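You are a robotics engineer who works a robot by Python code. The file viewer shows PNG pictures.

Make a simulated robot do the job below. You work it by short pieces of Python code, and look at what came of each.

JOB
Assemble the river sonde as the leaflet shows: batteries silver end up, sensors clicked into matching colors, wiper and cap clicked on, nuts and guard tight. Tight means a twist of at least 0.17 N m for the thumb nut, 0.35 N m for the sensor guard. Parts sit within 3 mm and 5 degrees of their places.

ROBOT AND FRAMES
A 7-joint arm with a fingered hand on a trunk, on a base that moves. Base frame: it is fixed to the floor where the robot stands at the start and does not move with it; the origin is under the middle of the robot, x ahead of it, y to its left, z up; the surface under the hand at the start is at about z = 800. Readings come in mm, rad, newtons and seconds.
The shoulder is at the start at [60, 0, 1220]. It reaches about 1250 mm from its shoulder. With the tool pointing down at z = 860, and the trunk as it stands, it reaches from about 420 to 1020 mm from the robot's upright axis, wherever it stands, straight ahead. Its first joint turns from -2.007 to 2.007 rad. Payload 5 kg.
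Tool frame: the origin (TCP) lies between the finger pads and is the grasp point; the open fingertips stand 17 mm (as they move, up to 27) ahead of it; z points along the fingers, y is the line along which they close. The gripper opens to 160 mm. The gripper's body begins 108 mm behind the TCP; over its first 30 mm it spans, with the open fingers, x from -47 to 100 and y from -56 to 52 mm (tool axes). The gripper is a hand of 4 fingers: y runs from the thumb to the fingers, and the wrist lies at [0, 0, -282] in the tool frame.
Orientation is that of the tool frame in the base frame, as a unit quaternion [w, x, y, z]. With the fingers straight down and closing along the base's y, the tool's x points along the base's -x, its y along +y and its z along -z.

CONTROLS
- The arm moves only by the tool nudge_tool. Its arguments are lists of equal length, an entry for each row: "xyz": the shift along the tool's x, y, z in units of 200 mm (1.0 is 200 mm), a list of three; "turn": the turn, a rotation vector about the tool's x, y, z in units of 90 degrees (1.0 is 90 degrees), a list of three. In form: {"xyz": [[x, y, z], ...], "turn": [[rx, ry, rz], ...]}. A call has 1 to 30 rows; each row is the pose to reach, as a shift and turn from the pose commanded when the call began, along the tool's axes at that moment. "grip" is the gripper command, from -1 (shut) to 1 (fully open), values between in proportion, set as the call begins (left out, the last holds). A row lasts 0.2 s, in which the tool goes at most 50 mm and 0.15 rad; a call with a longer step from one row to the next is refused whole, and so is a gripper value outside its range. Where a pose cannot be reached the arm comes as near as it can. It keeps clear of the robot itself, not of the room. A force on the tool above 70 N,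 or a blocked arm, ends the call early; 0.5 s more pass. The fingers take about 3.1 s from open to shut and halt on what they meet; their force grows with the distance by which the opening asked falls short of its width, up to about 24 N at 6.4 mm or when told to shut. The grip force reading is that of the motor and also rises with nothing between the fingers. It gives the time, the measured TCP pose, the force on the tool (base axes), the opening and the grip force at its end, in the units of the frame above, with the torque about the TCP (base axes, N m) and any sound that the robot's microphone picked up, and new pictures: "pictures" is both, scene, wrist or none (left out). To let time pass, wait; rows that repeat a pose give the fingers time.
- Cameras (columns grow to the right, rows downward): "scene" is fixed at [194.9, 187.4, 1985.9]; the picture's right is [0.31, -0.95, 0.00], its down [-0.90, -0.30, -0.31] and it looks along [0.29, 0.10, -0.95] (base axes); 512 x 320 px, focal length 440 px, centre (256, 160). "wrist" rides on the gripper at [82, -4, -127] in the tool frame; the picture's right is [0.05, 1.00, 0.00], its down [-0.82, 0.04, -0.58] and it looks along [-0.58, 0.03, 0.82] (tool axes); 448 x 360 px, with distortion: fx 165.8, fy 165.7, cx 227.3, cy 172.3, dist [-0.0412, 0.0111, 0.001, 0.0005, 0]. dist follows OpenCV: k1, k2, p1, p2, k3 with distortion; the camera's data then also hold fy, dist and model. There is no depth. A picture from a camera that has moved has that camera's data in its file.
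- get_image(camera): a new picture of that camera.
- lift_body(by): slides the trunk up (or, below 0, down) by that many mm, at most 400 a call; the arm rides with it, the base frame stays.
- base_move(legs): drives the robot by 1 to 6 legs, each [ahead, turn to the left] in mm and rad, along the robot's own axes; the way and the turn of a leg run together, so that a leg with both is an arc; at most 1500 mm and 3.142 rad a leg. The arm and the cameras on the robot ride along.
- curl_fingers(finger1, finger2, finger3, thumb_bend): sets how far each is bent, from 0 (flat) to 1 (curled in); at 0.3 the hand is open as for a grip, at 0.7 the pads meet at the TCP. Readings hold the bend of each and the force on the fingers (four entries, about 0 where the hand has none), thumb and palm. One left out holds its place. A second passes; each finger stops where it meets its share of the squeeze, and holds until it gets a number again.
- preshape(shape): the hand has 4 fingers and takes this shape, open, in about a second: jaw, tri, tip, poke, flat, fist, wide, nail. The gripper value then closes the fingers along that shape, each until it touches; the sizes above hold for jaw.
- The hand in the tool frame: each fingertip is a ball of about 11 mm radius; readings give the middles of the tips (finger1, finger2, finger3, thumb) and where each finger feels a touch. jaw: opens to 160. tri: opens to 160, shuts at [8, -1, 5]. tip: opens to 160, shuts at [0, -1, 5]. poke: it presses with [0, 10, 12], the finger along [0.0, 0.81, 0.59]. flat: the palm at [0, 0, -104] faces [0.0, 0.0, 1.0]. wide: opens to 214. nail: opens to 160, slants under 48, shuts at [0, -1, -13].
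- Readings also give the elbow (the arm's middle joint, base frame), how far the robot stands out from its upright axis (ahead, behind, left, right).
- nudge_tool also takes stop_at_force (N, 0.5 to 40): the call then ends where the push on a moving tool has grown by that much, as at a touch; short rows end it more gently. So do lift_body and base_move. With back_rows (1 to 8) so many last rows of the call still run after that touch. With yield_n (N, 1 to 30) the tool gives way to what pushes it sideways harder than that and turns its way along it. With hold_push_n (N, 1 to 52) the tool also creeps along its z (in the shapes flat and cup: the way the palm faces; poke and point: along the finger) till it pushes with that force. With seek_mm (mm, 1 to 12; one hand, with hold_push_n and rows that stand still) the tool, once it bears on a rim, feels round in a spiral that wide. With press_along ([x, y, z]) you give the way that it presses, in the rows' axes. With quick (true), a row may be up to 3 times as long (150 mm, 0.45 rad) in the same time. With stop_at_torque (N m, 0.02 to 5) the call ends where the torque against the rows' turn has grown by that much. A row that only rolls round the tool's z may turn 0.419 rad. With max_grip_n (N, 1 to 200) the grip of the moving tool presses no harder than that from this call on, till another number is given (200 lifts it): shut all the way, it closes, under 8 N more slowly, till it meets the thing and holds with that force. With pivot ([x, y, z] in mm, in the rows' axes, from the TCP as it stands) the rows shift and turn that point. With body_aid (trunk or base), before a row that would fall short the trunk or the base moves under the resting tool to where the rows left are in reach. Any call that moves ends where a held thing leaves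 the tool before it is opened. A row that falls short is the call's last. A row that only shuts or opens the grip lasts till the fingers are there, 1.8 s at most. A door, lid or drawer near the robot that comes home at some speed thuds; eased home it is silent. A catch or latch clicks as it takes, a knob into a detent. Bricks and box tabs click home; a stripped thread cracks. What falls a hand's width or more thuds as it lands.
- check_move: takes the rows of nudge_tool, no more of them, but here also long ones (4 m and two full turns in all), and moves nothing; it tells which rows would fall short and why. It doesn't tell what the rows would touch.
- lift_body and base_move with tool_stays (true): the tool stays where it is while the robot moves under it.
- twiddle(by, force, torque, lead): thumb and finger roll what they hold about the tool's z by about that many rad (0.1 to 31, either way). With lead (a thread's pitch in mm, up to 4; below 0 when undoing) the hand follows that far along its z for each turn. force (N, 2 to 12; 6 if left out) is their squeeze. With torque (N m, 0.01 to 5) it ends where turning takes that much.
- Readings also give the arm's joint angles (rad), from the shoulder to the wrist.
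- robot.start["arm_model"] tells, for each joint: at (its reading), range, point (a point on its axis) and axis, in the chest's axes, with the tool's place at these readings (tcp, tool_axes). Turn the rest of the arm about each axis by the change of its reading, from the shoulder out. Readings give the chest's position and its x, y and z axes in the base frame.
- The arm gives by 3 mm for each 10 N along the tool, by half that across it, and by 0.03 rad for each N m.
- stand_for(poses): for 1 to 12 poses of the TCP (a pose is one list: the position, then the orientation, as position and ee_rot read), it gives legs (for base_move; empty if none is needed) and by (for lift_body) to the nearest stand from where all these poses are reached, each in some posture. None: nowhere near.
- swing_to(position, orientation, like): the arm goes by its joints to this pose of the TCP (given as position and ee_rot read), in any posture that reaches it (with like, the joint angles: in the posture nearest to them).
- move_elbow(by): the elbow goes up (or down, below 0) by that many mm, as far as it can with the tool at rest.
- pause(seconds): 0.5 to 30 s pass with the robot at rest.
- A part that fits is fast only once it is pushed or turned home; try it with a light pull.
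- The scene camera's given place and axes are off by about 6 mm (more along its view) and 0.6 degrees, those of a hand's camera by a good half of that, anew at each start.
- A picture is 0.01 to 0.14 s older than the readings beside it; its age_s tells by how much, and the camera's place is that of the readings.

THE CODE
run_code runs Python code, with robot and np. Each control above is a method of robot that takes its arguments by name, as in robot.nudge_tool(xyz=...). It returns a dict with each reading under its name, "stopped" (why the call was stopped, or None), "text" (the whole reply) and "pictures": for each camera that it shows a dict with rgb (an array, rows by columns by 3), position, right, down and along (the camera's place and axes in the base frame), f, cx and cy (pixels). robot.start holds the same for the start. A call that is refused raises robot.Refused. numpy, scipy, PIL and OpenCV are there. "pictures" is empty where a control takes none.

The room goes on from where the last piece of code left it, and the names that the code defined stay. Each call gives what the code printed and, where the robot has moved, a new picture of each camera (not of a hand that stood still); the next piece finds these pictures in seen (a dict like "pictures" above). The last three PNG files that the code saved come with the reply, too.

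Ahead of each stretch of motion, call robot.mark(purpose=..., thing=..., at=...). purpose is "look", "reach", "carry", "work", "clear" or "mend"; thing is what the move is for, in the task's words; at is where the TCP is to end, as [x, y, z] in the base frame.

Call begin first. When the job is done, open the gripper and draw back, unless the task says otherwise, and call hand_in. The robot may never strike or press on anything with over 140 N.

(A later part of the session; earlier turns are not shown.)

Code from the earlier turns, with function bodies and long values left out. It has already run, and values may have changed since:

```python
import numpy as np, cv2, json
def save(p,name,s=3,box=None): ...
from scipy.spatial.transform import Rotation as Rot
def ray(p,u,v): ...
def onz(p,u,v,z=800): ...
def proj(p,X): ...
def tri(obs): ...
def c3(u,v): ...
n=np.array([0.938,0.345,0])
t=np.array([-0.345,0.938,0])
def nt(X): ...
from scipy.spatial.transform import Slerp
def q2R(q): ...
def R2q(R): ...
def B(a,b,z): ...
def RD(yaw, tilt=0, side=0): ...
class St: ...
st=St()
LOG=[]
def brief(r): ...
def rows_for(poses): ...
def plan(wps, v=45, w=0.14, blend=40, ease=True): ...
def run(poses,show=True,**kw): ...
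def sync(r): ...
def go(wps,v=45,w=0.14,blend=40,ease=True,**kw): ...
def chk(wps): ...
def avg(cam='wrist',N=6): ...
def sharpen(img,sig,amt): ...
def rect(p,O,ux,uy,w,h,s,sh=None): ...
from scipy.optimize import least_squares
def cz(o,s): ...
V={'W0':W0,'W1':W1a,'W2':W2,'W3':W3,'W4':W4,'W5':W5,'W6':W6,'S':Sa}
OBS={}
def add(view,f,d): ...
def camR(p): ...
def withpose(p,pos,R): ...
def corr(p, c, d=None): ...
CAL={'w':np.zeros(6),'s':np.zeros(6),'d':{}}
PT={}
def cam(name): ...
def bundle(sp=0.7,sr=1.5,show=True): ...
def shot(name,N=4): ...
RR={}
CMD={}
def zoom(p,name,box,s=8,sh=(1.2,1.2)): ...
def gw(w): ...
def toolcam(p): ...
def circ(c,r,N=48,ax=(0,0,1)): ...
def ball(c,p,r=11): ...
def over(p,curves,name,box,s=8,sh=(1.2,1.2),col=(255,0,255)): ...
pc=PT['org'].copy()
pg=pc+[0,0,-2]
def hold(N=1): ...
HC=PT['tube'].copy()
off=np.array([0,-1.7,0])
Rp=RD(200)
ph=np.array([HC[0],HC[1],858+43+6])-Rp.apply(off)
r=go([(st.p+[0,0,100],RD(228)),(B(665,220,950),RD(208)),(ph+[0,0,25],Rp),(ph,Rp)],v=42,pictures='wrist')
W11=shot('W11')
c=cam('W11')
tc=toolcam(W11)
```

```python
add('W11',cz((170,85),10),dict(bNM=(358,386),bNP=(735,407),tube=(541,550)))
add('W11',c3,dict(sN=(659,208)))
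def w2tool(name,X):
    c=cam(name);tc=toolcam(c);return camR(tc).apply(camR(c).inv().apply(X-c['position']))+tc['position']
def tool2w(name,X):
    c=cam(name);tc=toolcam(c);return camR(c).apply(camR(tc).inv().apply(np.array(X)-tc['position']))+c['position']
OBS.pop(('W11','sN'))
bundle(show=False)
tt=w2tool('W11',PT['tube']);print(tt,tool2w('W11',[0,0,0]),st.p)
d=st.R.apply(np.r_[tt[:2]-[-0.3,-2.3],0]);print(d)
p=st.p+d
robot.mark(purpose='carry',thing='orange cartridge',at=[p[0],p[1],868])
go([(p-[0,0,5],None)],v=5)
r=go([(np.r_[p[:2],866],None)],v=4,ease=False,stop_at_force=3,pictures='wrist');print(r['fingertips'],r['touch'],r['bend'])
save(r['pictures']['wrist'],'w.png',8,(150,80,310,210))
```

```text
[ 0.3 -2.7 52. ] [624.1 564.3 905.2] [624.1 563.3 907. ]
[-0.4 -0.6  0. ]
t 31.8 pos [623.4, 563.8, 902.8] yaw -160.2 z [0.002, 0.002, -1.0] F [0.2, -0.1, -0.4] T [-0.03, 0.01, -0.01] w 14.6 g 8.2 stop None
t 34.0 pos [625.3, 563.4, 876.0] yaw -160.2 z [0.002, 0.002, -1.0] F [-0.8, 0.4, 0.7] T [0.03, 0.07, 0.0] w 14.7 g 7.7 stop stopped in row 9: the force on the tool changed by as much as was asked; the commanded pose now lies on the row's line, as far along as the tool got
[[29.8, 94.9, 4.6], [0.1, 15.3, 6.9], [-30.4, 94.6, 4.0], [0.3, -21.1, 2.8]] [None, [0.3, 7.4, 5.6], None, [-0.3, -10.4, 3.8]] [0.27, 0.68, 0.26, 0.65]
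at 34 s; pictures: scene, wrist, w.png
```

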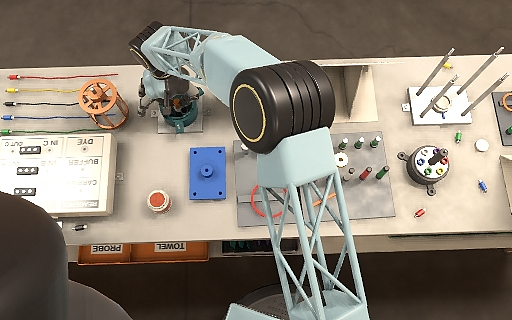

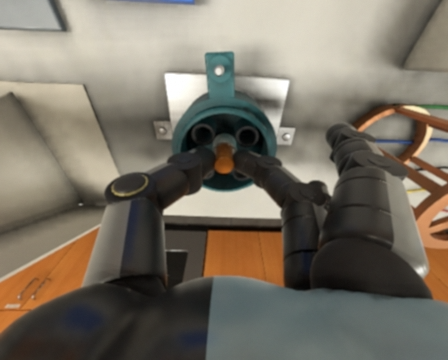

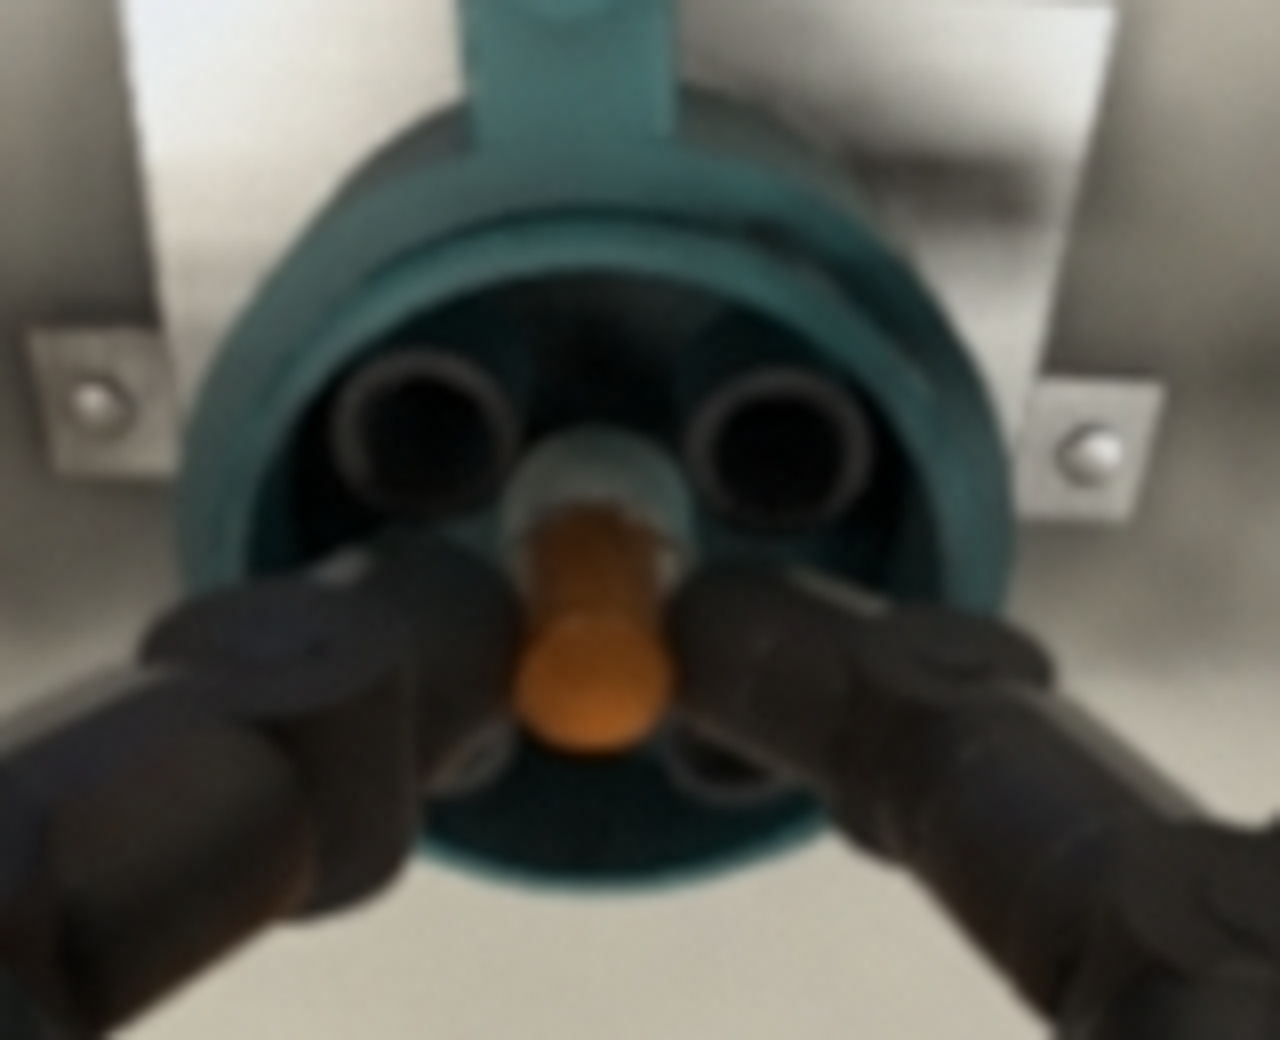

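```python
print(st.r['finger forces'])
st.p=np.r_[p[:2],876.];st.R=RD(200)
def run(poses,show=True,**kw):
    pics=kw.pop('pictures',None)
    i=0
    while i<len(poses):
        ch=poses[i:i+30]
        while len(ch)>1 and max((st.R.inv()*R).magnitude() for p,R in ch)>3.1: ch=ch[:-1]
        i+=len(ch)
        xyz,turn=rows_for(ch); k=dict(kw)
        if pics and i>=len(poses): k['pictures']=pics
        p0,R0=st.p.copy(),st.R
        r=robot.nudge_tool(xyz=xyz,turn=turn,**k); st.r=r; LOG.append(r)
        if r['stopped'] and "row's line" in r['stopped']:
            import re
            j=int(re.search(r'row (\d+)',r['stopped']).group(1))-1
            a,Ra=(p0,R0) if j==0 else ch[j-1]; b,Rb=ch[j]; d=np.array(b)-a
            if np.linalg.norm(d)>1e-3 and (Ra.inv()*Rb).magnitude()<1e-3:
                d/=np.linalg.norm(d); st.p=a+d*((np.array(r['position'])-a)@d); st.R=Rb
            else: sync(r)
            break
        if r['stopped'] or 'hold_push_n' in kw or 'yield_n' in kw:
            sync(r)
            if r['stopped']: break
        else: st.p=np.array(ch[-1][0],float); st.R=ch[-1][1]
    if show: brief(r)
    return r
def up(z): return np.r_[st.p[:2],z]
def at(X,R,z,off=(0,-1.8,0)): return np.r_[X[:2],z]-R.apply(off)
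robot.mark(purpose='clear',thing='orange cartridge',at=up(915).tolist())
r=run(hold(2)+plan([(up(915),None)],v=20),grip=gw(32),pictures='wrist');W12=shot('W12')
Rb=RD(158);pb=at(PT['B1'],Rb,880)
robot.mark(purpose='reach',thing='battery 1',at=at(PT['B1'],Rb,855).tolist())
r=go([(B(690,240,935),RD(190)),(B(655,-70,930),RD(160)),(pb,Rb)],pictures='wrist');print(r['fingertips'])
W13=shot('W13')
zoom(W12,'a.png',(160,80,290,200),8)
c=cam('W13');over(c,[circ(PT[k],7) for k in ('B1','B2','B3','B4')]+[circ([*PT['B1'][:2],805],7)],'b.png',(120,60,330,230),7)
```

```text
[0.1, 7.4, 0.0, 0.0, 7.1, 0.0]
t 36.5 pos [624.7, 563.5, 912.1] yaw -160.2 z [0.002, 0.002, -1.0] F [0.5, -0.6, -0.2] T [0.02, 0.02, 0.01] w 33.4 g 0.0 stop None
t 39.6 pos [648.8, 128.1, 878.1] yaw 157.9 z [-0.0, -0.002, -1.0] F [0.3, 0.2, -0.6] T [0.0, -0.05, -0.02] w 33.4 g 0.1 stop None
[[30.0, 121.4, -13.0], [0.2, 26.7, 6.2], [-29.3, 125.2, -15.6], [0.0, -28.7, 3.8]]
at 40 s; pictures: scene, wrist, a.png, b.png
```

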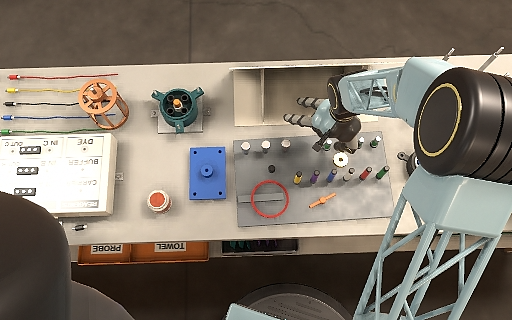

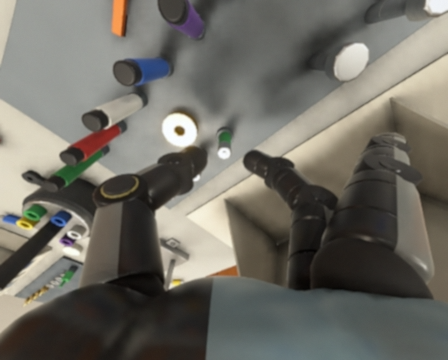

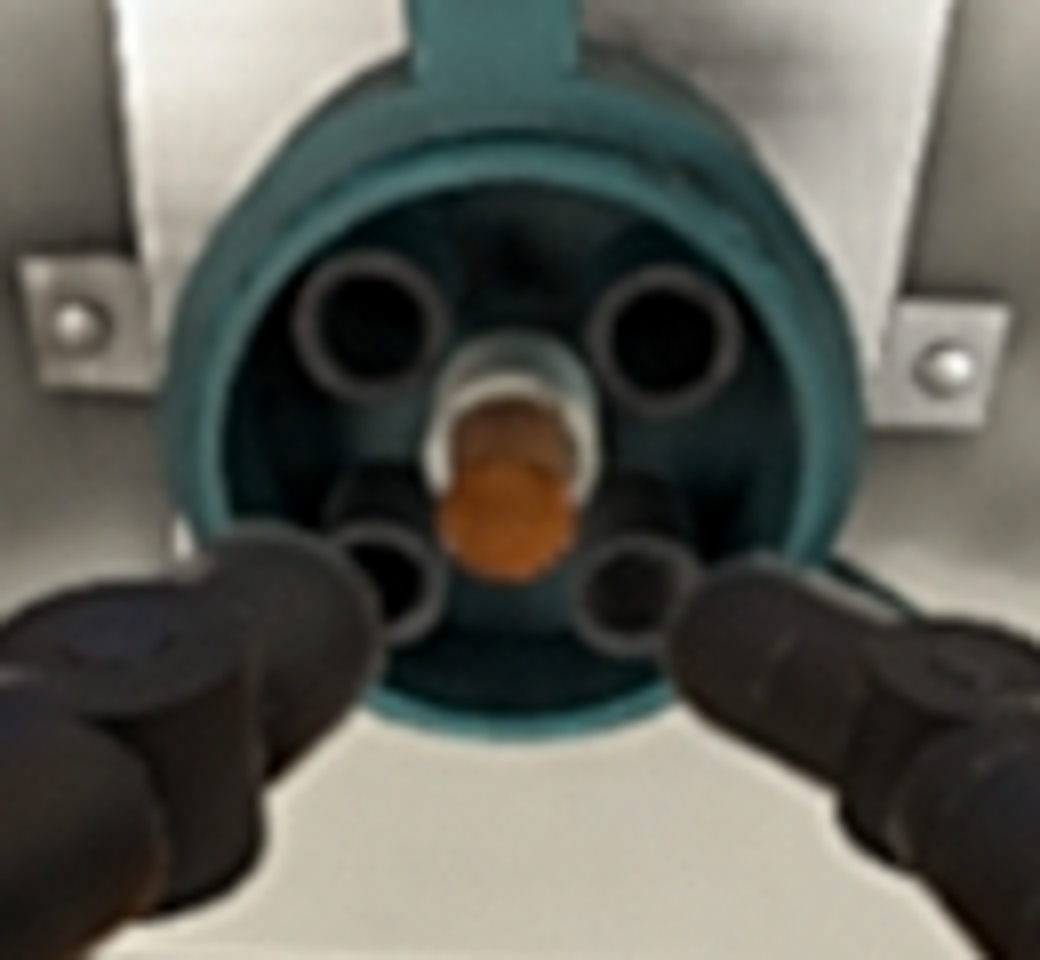

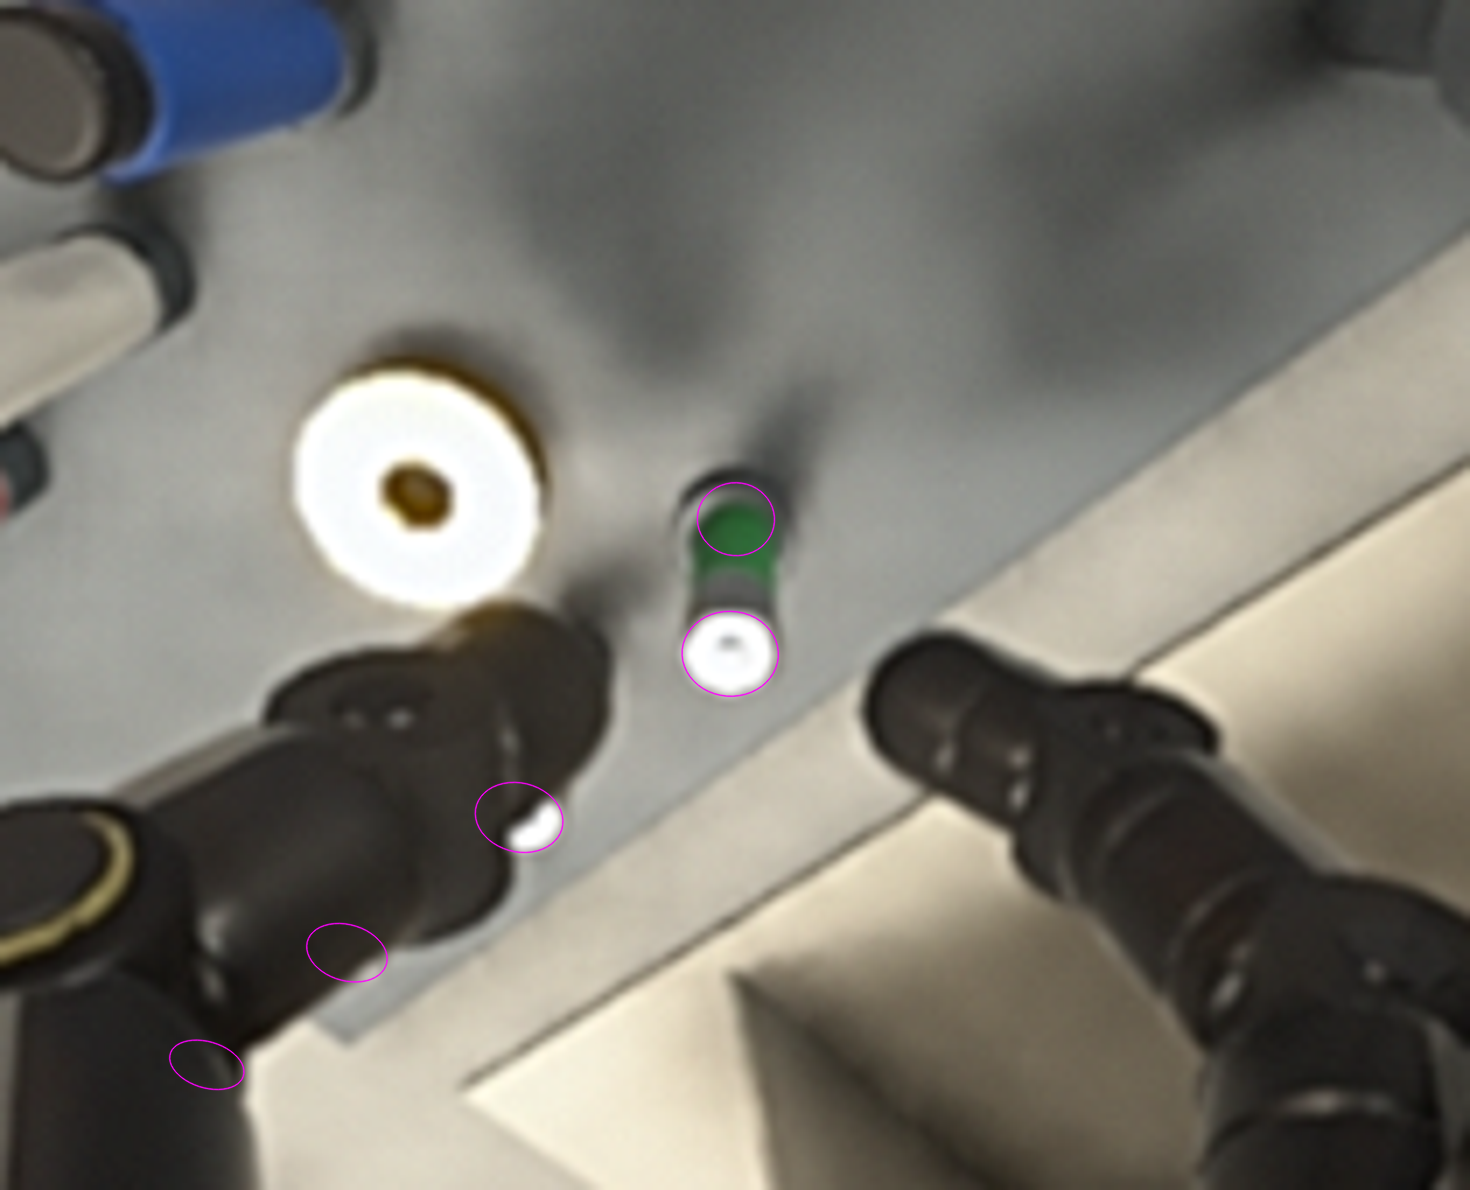

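```python
for k in ('W7','W8','W9','W10','W11','W12','W13'): print(k,tool2w(k,[0,0,0])-CMD[k][0],np.array(RR[k]['position'])-CMD[k][0],CAL['d'].get(k))
print(w2tool('W13',PT['B1']))
def center_on(name,X,off=(0,-1.8)):
    tt=w2tool(name,X);return st.R.apply(np.r_[tt[:2]-off,0])
d=center_on('W13',PT['B1'])*.7;print(d)
r=go([(np.r_[st.p[:2]+d[:2],856.5],None)],v=15,grip=gw(26))
r=run(hold(1),grip=-1,max_grip_n=8);print(r['fingertips'],r['touch'],r['finger forces'])
def tips(r): print('tips',r['fingertips'],'touch',r.get('touch'),'ff',r['finger forces'])
```

```text
W7 [ 0.5 -0.2  0.2] [0.7 1.3 0.9] [ 0.1 -0.  -1.2  0.3 -1.2 -0.3]
W8 [ 1.7 -0.4 -2.1] [ 0.6  0.3 -3. ] [0.2 0.3 0.5 0.5 1.7 1.2]
W9 [ 0.2  0.2 -0.2] [ 0.5  1.  -1.3] [ 0.3  0.4 -0.3  0.9  0.2 -0. ]
W10 [ 1.7  0.3 -0.5] [ 0.9  0.9 -0.3] None
W11 [ 0.   1.  -1.8] [ 0.1  0.4 -1.9] [ 0.1  0.2 -0.1  0.1 -0.1  0.1]
W12 [ 0.2  0.4 -2.1] [ 1.   0.8 -2.9] None
W13 [-1.3  0.7 -1.2] [-0.9  1.9 -1.9] None
[-1.4 -1.9 22.9]
[ 0.9 -0.5  0. ]
t 40.6 pos [651.2, 127.1, 855.0] yaw 158.0 z [0.002, -0.002, -1.0] F [0.2, 0.5, -0.8] T [0.04, 0.04, -0.03] w 26.1 g 0.0 stop None
t 42.1 pos [651.3, 126.8, 856.1] yaw 158.0 z [0.002, -0.002, -1.0] F [-0.2, -0.4, 0.0] T [-0.02, 0.0, -0.01] w 11.8 g 7.5 stop None
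[[29.6, 114.9, -6.1], [0.4, 14.9, 6.3], [-30.9, 114.2, -6.3], [0.2, -18.7, 2.8]] [None, [-0.2, 6.0, 5.7], None, [0.8, -7.5, 3.5]] [0.0, 6.2, 0.0, 0.0, 6.1, 0.0]
at 42 s; pictures: scene, wrist
```

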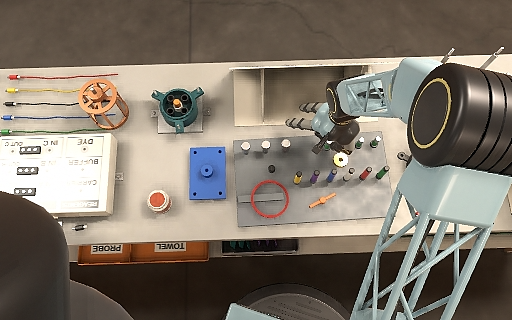

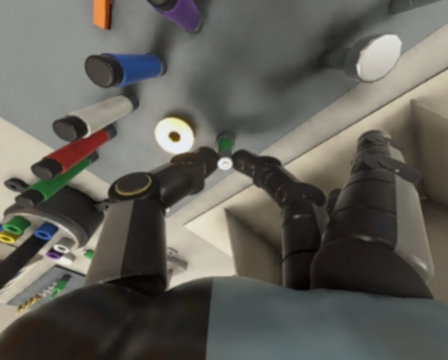

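```python
def carry_batt(bore,R,name,off=(0,-1.0,0)):
    ph=at(PT[bore],R,915,off)
    robot.mark(purpose='carry',thing='battery',at=np.r_[ph[:2],885].tolist())
    Rmid=Slerp([0,1],Rot.concatenate([st.R,R]))(.65)
    r=go([(up(948),None),(B(655,235,950),Rmid),(ph+[0,0,35],R),(ph,R)],v=44,blend=35,pictures='wrist');tips(r)
    W=shot(name);c=cam(name);tc=toolcam(W)
    over(c,[circ(PT[k],7.5) for k in ('bNM','bNP','bFM','bFP')]+[circ(PT[k],11) for k in (bore,)],'a.png',(165,85,285,200),10)
    over(tc,[circ([0,-1.0,0],7),circ([0,-1.0,50.5],7)],'b.png',(195,115,255,180),16)
    print('bore in tool',w2tool(name,PT[bore]))
carry_batt('bNP',RD(158),'W14')
```

```text
t 45.7 pos [599.1, 577.6, 914.1] yaw 157.9 z [0.002, -0.0, -1.0] F [0.2, 0.0, 0.0] T [0.01, 0.01, 0.01] w 11.8 g 8.0 stop None
tips [[30.1, 94.4, 3.9], [0.4, 14.9, 6.3], [-30.2, 95.7, 3.6], [0.2, -18.7, 2.8]] touch [None, [0.0, 6.5, 6.1], None, [0.8, -8.3, 3.7]] ff [0.1, 6.1, 0.1, 0.0, 6.1, 0.0]
bore in tool [-2.1 -3.4 55.4]
at 46 s; pictures: scene, wrist, a.png, b.png
```

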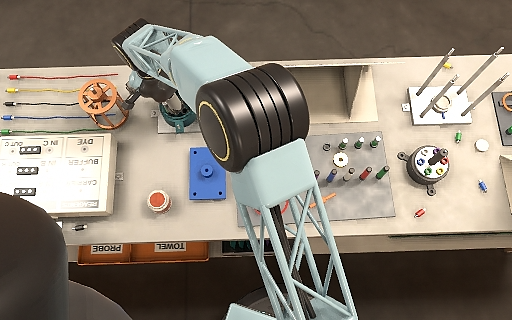

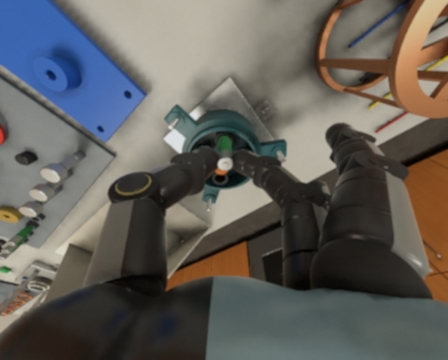

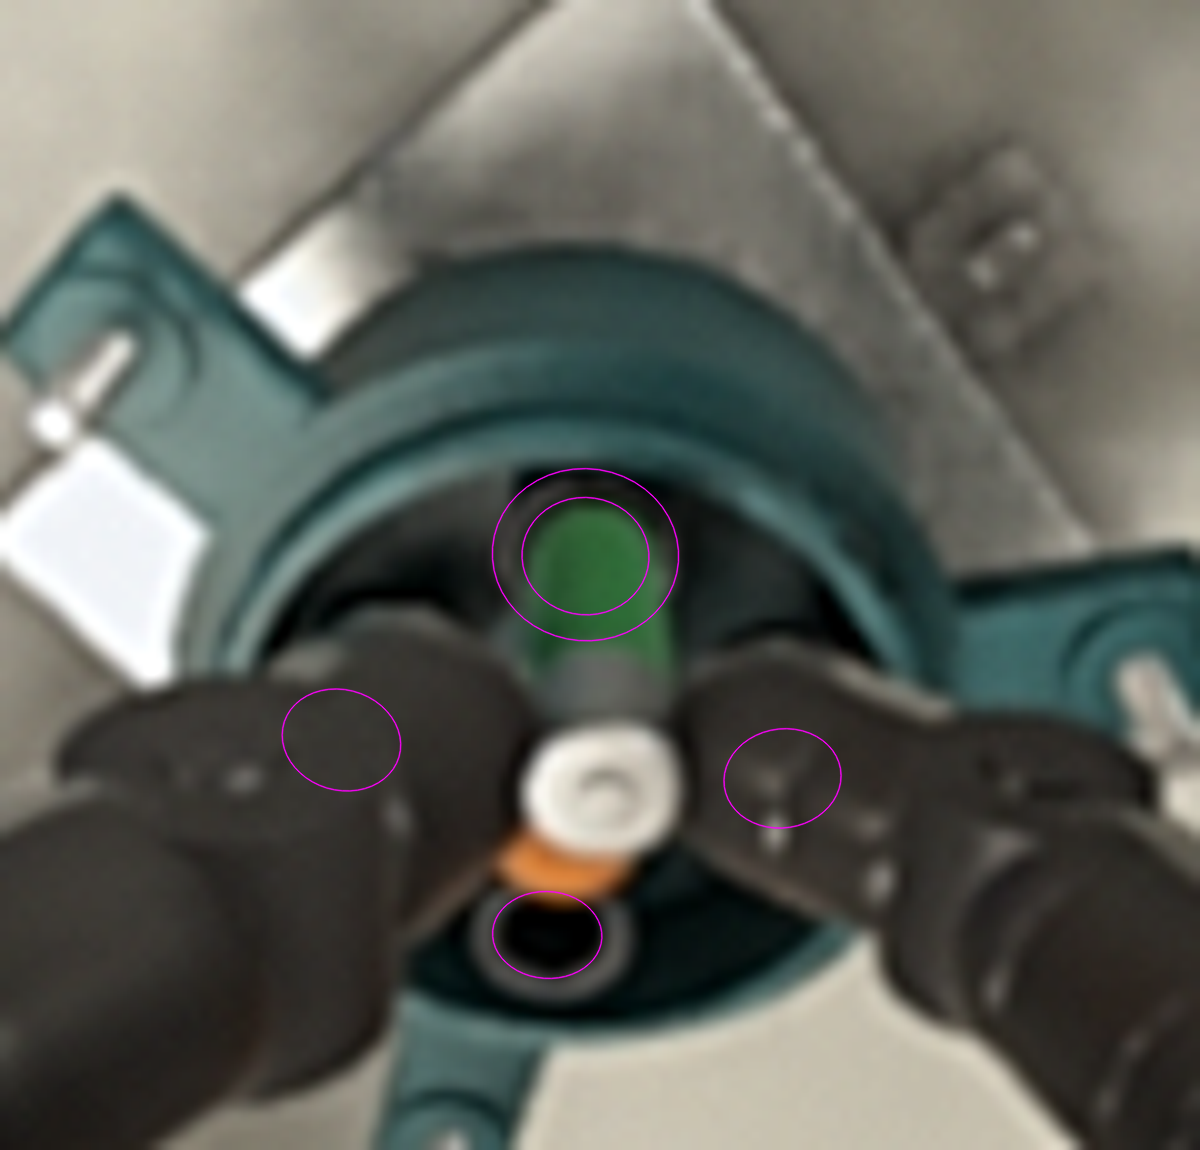

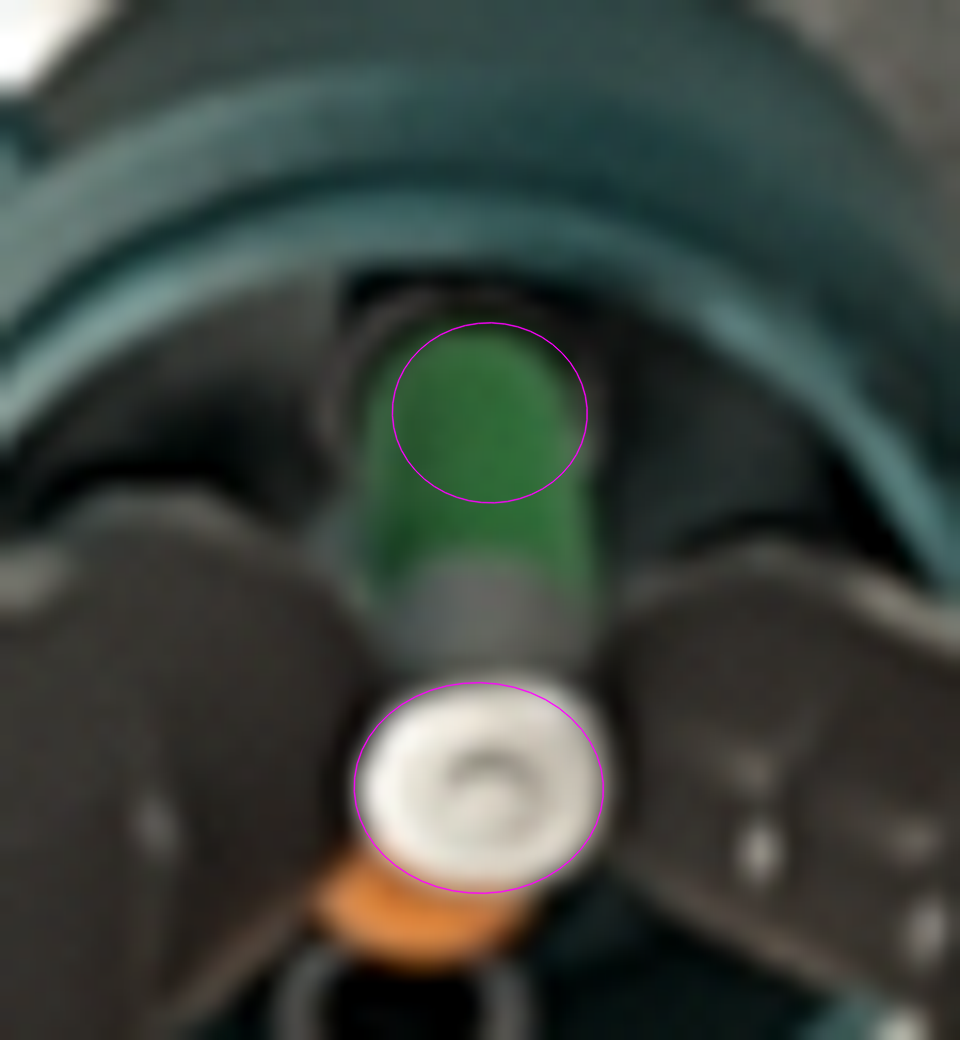

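```python
def campose():
    g=robot.get_image(camera='wrist')['pictures']['wrist'];V['_']=g;return g
def trim(X,off,dz,gain=1.0,name='_'):
    if name=='_': campose()
    tt=w2tool(name,X);d=st.R.apply(np.r_[tt[:2]-off,0])*gain
    go([(st.p+d+[0,0,dz],None)],v=6,show=False)
    campose();tt=w2tool('_',X);print('trim',d,'now',tt,'err',tt[:2]-off);return tt[:2]-off
e=trim(PT['bNP'],np.array([-0.4,-2.5]),-2.5)
```

```text
trim [ 1.3 -1.5  0. ] now [-0.5 -1.3 52.3] err [-0.1  1.2]
at 46 s; pictures: scene, wrist
```

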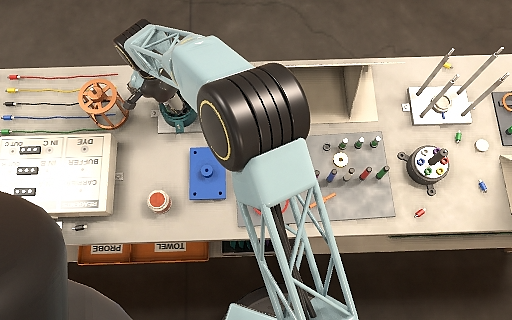

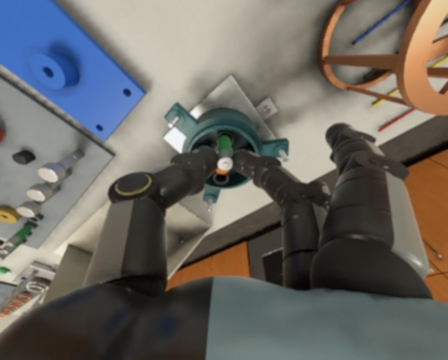

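```python
from scipy.ndimage import map_coordinates,gaussian_filter1d
def lum(im): return im.astype(float).mean(2)
def edges(p,F,c,r,sign,rng=2.5,th=None,N=72,ming=3):
    # find edge points near circle (c,r); sign=+1: F rises outward
    th=np.linspace(0,2*np.pi,N,endpoint=False) if th is None else np.radians(th)
    out=[];ss=np.arange(-rng,rng+.01,.1)
    for a in th:
        e=np.cos(a)*n+np.sin(a)*t
        u0=proj(p,c+r*e)[0];tg=proj(p,c+r*(np.cos(a+.01)*n+np.sin(a+.01)*t))[0]-u0;nr=np.array([tg[1],-tg[0]]);nr/=np.linalg.norm(nr)
        if nr@(proj(p,c+(r+1)*e)[0]-u0)<0: nr=-nr
        uv=u0+np.outer(ss,nr)
        if uv.min()<2 or uv[:,0].max()>F.shape[1]-3 or uv[:,1].max()>F.shape[0]-3: continue
        pr=map_coordinates(F,[uv[:,1],uv[:,0]],order=3,mode='nearest',prefilter=False);g=sign*np.gradient(gaussian_filter1d(pr,3,mode='nearest'),.1)
        i=np.argmax(g)
        if 2<i<len(ss)-3 and g[i]>ming: out.append((*uv[i],g[i],a))
    return np.array(out).reshape(-1,4)
def fitcirc(sets,c,r,free='xyzr',ret=False):
    # sets: list of (cam, edge pts)
    rays=[(p['position'],np.array([ray(p,u,v)[1] for u,v in E[:,:2]])) for p,E in sets if len(E)]
    x0=np.r_[c,r].astype(float);idx=['xyzr'.index(k) for k in free]
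    def f(y):
        x=x0.copy();x[idx]=y
        return np.concatenate([np.linalg.norm((o+D*((x[2]-o[2])/D[:,2])[:,None])[:,:2]-x[:2],axis=1)-x[3] for o,D in rays])
    s=least_squares(f,x0[idx],loss='cauchy',f_scale=.3);x=x0.copy();x[idx]=s.x
    return x[:3],x[3],float(np.median(np.abs(s.fun))),len(s.fun)
def G(p): return p['rgb'][...,1].astype(float)
def teal(p):
    f=p['rgb'].astype(float);return (f[...,1]+f[...,2])/2-f[...,0]
c0=np.r_[PT['tube'][:2],857];r0=41
for it in range(3):
    sets=[(cam(k),edges(cam(k),G(V[k]),c0,r0,+1)) for k in ('W4','W5','W6','W11','W12')]
    c0,r0,e,N=fitcirc(sets,c0,r0);print(nt(c0),r0,e,N)
for k,s_ in zip(('W4','W5','W6','W11','W12'),sets): x=fitcirc([s_],c0,r0,'xy');print(k,nt(x[0]-c0),x[2:])
RIM=(c0,r0)
def fixrim(name):
    CAL['d'].pop(name,None)
    for it in range(2):
        c=cam(name);x=fitcirc([(c,edges(c,G(V[name]),*RIM,+1))],*RIM,'xy')
        CAL['d'][name]=CAL['d'].get(name,np.zeros(6))+np.r_[RIM[0]-x[0],0,0,0]
    return CAL['d'][name][:2],x[2:]
print(fixrim('W14'),w2tool('W14',PT['bNP']));print(fixrim('_'),w2tool('_',PT['bNP']))
c=cam('_');over(c,[circ(*RIM),circ(PT['bNP'],11),circ(PT['bFM'],7.5)],'a.png',(180,105,270,195),12)
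```

```text
[779.5 311.3 862.4] 40.86742292228288 0.2483654990632651 328
[779.6 311.3 863. ] 40.95633095180905 0.31467345003661507 329
[779.6 311.3 863. ] 40.95220001413868 0.3181541069175253 330
W4 [-0.   0.1  0. ] (0.42220724716636227, 72)
W5 [-0.1  0.1  0. ] (0.11816562792429153, 72)
W6 [ 0.  -0.1  0. ] (0.26558126546558114, 72)
W11 [ 0.4 -0.1  0. ] (0.1940386231938831, 56)
W12 [-1.2 -1.1  0. ] (0.19511413722086957, 58)
(array([-0.2, -1. ]), (0.3460539013987045, 55)) [-1.9 -2.4 55.4]
(array([ 1.5, -0.8]), (0.4047306208491044, 54)) [ 1.2 -1.1 52.3]
at 46 s; pictures: a.png
```

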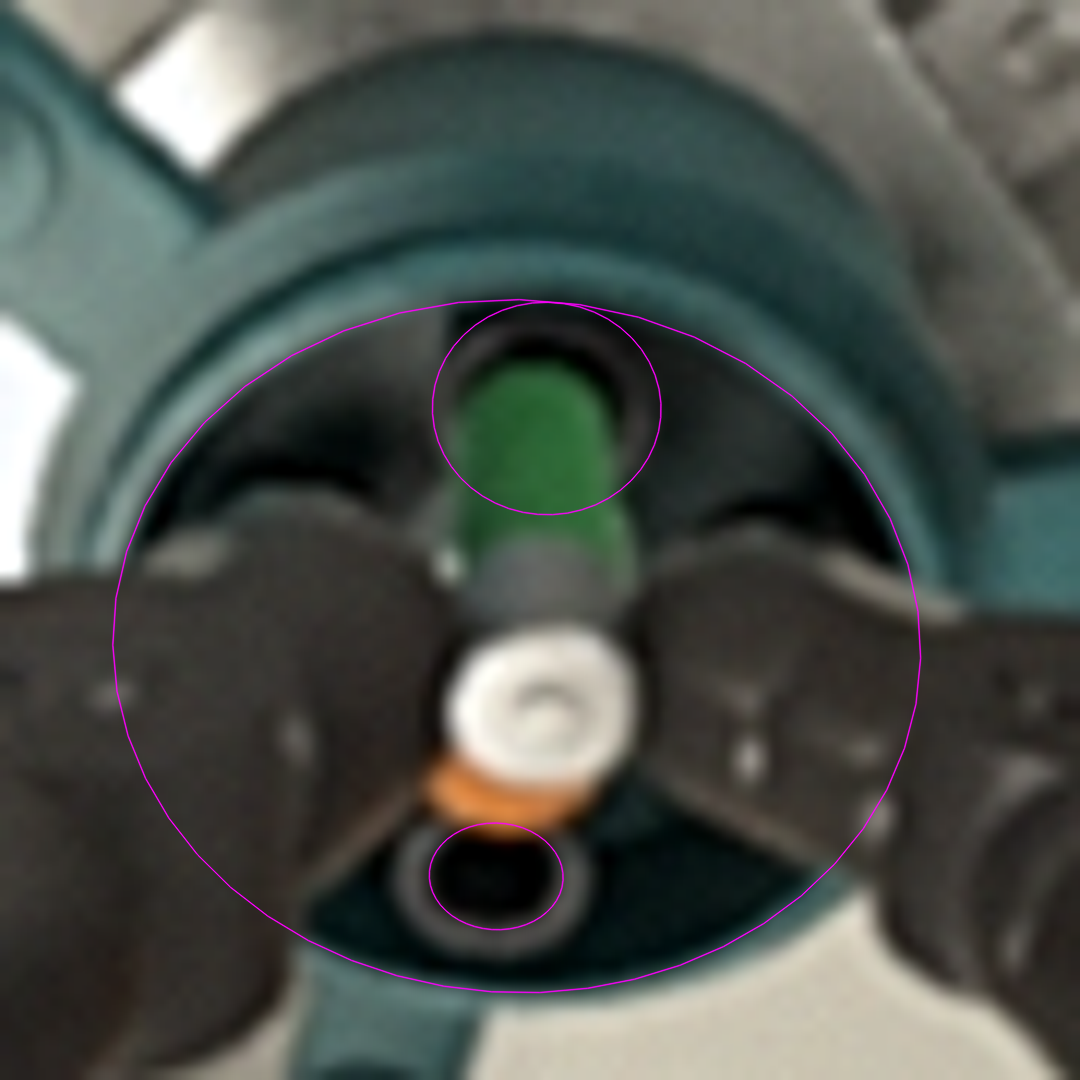

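```python
d=st.R.apply([1.2,1.0,0]);p=st.p+d
r=run([(p,st.R)]+[(p-[0,0,z],st.R) for z in (2,5,9,13,17,21,25,29,33,37)],stop_at_force=3,pictures='wrist');tips(r)
save(r['pictures']['wrist'],'w.png',8,(150,80,310,210))
```

```text
t 49.1 pos [599.9, 576.3, 881.7] yaw 157.9 z [0.002, -0.0, -1.0] F [0.1, -1.3, 2.6] T [0.02, -0.02, -0.01] w 12.7 g 7.4 stop stopped in row 11: the force on the tool changed by as much as was asked; the commanded pose now lies on the row's line, as far along as the tool got
tips [[30.1, 94.4, 3.9], [-0.7, 14.1, 6.0], [-30.2, 95.7, 3.6], [0.2, -18.7, 2.8]] touch [None, [0.6, 5.6, 5.2], None, [0.6, -8.9, 4.3]] ff [0.0, 6.9, 0.1, 0.0, 7.7, 0.0]
at 49 s; pictures: scene, wrist, w.png
```

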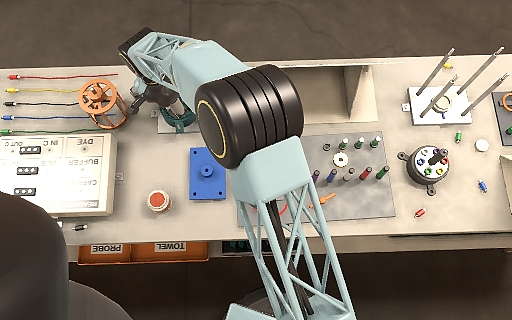

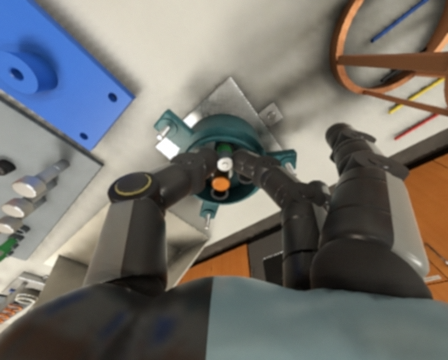

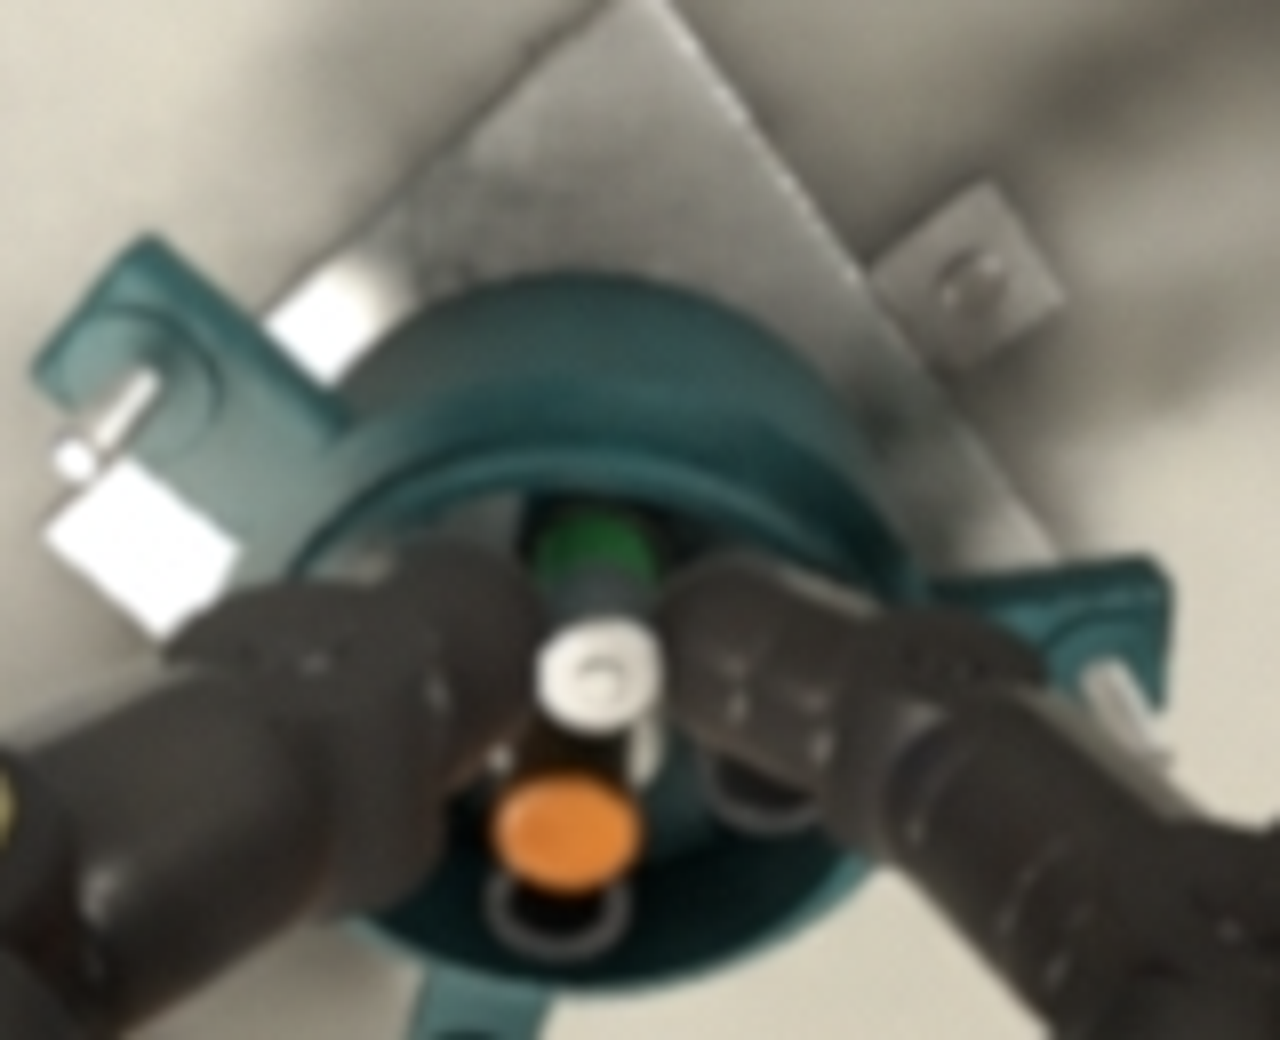

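```python
def release(thing,w,dz=35,v=20,N=2):
    robot.mark(purpose='clear',thing=thing,at=(st.p+[0,0,dz]).tolist())
    return hold(N),dict(grip=gw(w))
def path(*segs):
    # segs: (wps, kwargs) planned one after another without moving
    p0,R0=st.p.copy(),st.R;out=[]
    for wps,kw in segs:
        ps=plan(wps,**kw) if isinstance(kw,dict) else wps
        out+=ps;st.p,st.R=np.array(ps[-1][0]),ps[-1][1]
    st.p,st.R=p0,R0;return out
def fetch_batt(k,R,thing,mid=None):
    robot.mark(purpose='clear',thing='battery',at=up(920).tolist())
    run(hold(2)+plan([(up(912),None)],v=18,ease=False),grip=gw(28),show=False)
    pg=at(PT[k],R,856.3,(0,-1.3,0));robot.mark(purpose='reach',thing=thing,at=pg.tolist())
    Rm_=Slerp([0,1],Rot.concatenate([st.R,R]))(.5)
    r=run(path(([(up(935),None),(B(660,235,940),Rm_),(pg+[0,0,75],R),(pg+[0,0,16],R)],dict(v=44,blend=35)),([(pg,R)],dict(v=6,ease=False))))
    r=run(hold(1),grip=-1,max_grip_n=8);tips(r)
    assert 9<r['gripper_width']<15
def carry_batt(bore,R,name,off=(0,-2.0,0)):
    ph=at(PT[bore],R,912.5,off)
    robot.mark(purpose='carry',thing='battery',at=np.r_[ph[:2],882].tolist())
    Rmid=Slerp([0,1],Rot.concatenate([st.R,R]))(.65)
    r=run(path(([(up(948),None),(B(655,235,950),Rmid),(ph+[0,0,37],R),(ph+[0,0,10],R)],dict(v=44,blend=30)),([(ph,R)],dict(v=4,ease=False))),pictures='wrist');tips(r)
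    W=shot(name);print(fixrim(name));c=cam(name);tc=toolcam(W)
    over(c,[circ(PT[k],7.5) for k in ('bNM','bNP','bFM','bFP')]+[circ(PT[k],11) for k in (bore,)]+[circ(*RIM)],'a.png',(165,85,285,200),9)
    over(tc,[circ([0,-1.0,0],7),circ([0,-2.0,50.5],7)],'b.png',(195,115,255,180),14)
    print('bore in tool',w2tool(name,PT[bore]))
fetch_batt('B2',RD(158),'battery 2')
carry_batt('bFM',RD(158),'W15')
```

```text
t 55.4 pos [667.1, 83.6, 855.1] yaw 157.7 z [-0.0, -0.002, -1.0] F [0.2, 0.1, -0.4] T [0.01, 0.02, 0.0] w 27.3 g 0.1 stop None
t 56.9 pos [667.2, 83.6, 855.1] yaw 157.7 z [0.002, -0.002, -1.0] F [0.4, 0.0, 0.1] T [-0.01, 0.02, 0.04] w 10.4 g 8.3 stop None
tips [[29.8, 115.6, -7.1], [0.6, 14.3, 5.8], [-30.1, 115.5, -6.2], [0.2, -19.0, 4.4]] touch [None, [0.5, 6.0, 6.4], None, [1.0, -7.6, 3.5]] ff [0.0, 7.0, 0.1, 0.1, 6.8, 0.0]
t 61.4 pos [651.8, 551.7, 910.4] yaw 157.7 z [0.002, -0.002, -1.0] F [-0.3, 0.6, -0.5] T [0.01, 0.02, -0.01] w 10.7 g 8.3 stop None
tips [[30.4, 94.1, 4.5], [0.6, 14.3, 5.8], [-29.5, 106.6, 0.5], [-0.6, -17.8, 3.7]] touch [None, [-0.1, 5.5, 6.5], None, [0.5, -7.9, 4.0]] ff [0.1, 7.1, 0.0, 0.0, 7.1, 0.0]
(array([ 1. , -0.2]), (0.1495598711593651, 68))
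bore in tool [ 1.2 -2.9 52.5]
at 61 s; pictures: scene, wrist, a.png, b.png
```

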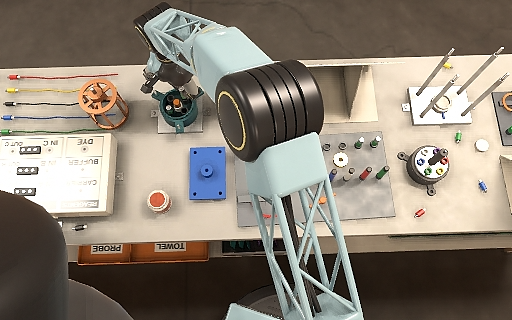

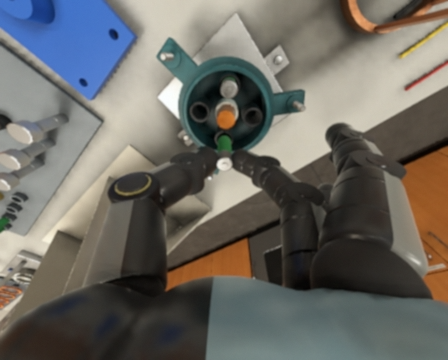

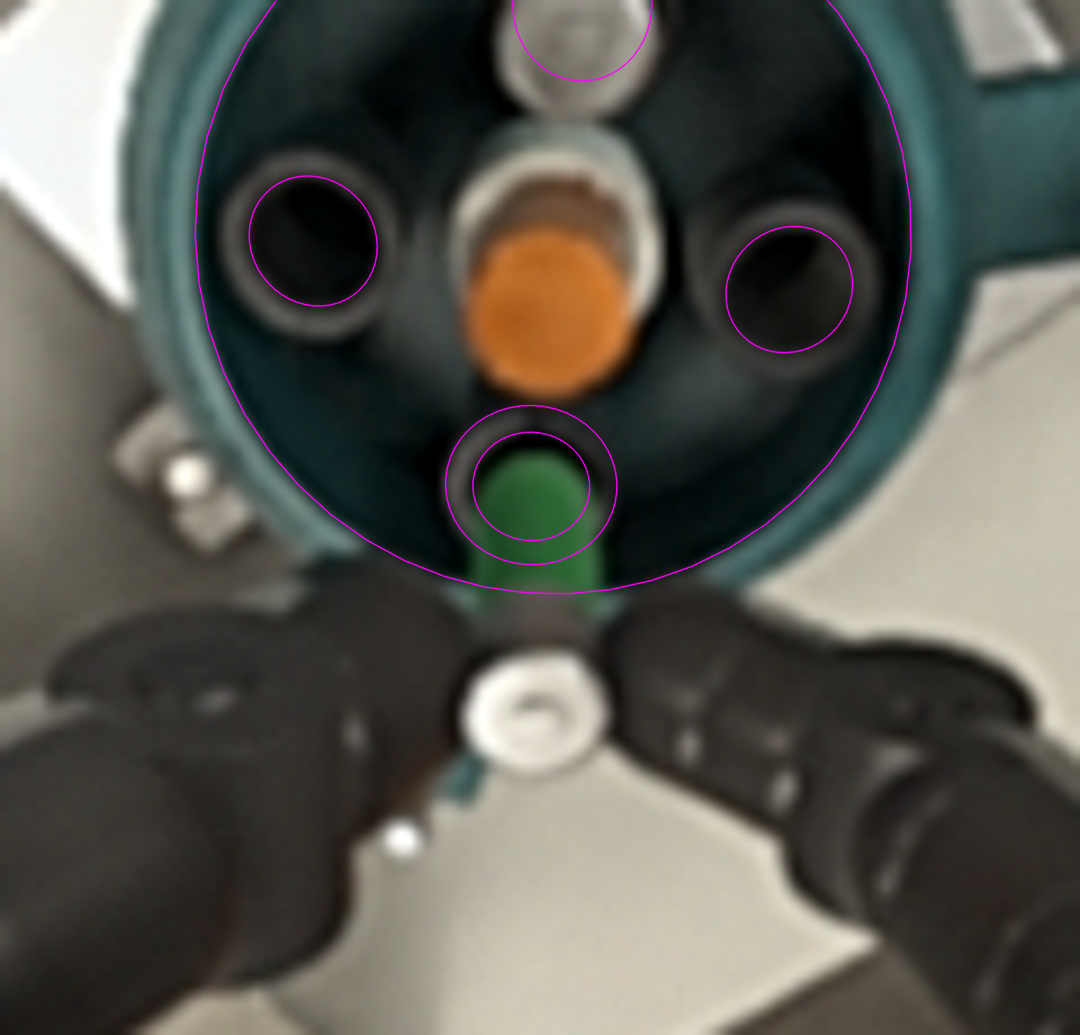

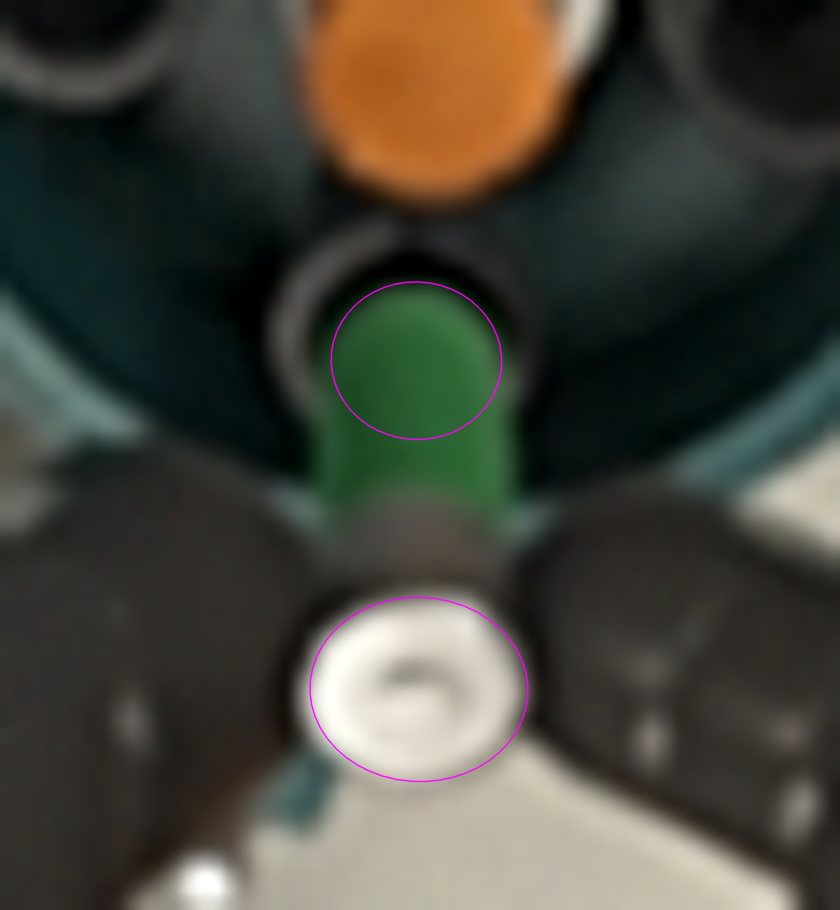

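```python
def insert(dxy,depth=36,F=3,first=(2,5),step=4):
    p=st.p+st.R.apply([dxy[0],dxy[1],0])
    zs=list(first)+list(np.arange(first[-1]+step,depth+.1,step))
    r=run([(p,st.R)]+[(p-[0,0,z],st.R) for z in zs],stop_at_force=F,pictures='wrist');tips(r);return r
r=insert((1.2,-0.6))
save(r['pictures']['wrist'],'w.png',6,(150,80,310,210))
```

```text
t 64.2 pos [650.9, 553.2, 881.3] yaw 157.7 z [0.002, -0.002, -1.0] F [0.6, -0.9, 1.5] T [-0.01, 0.01, 0.01] w 11.0 g 8.2 stop stopped in row 10: the force on the tool changed by as much as was asked; the commanded pose now lies on the row's line, as far along as the tool got
tips [[30.4, 94.1, 4.5], [0.6, 14.3, 5.8], [-29.5, 106.6, 0.5], [-0.6, -17.8, 3.7]] touch [None, [-0.1, 5.8, 6.0], None, [0.3, -8.6, 4.0]] ff [0.0, 8.2, 0.1, 0.0, 9.4, 0.0]
at 64 s; pictures: scene, wrist, w.png
```

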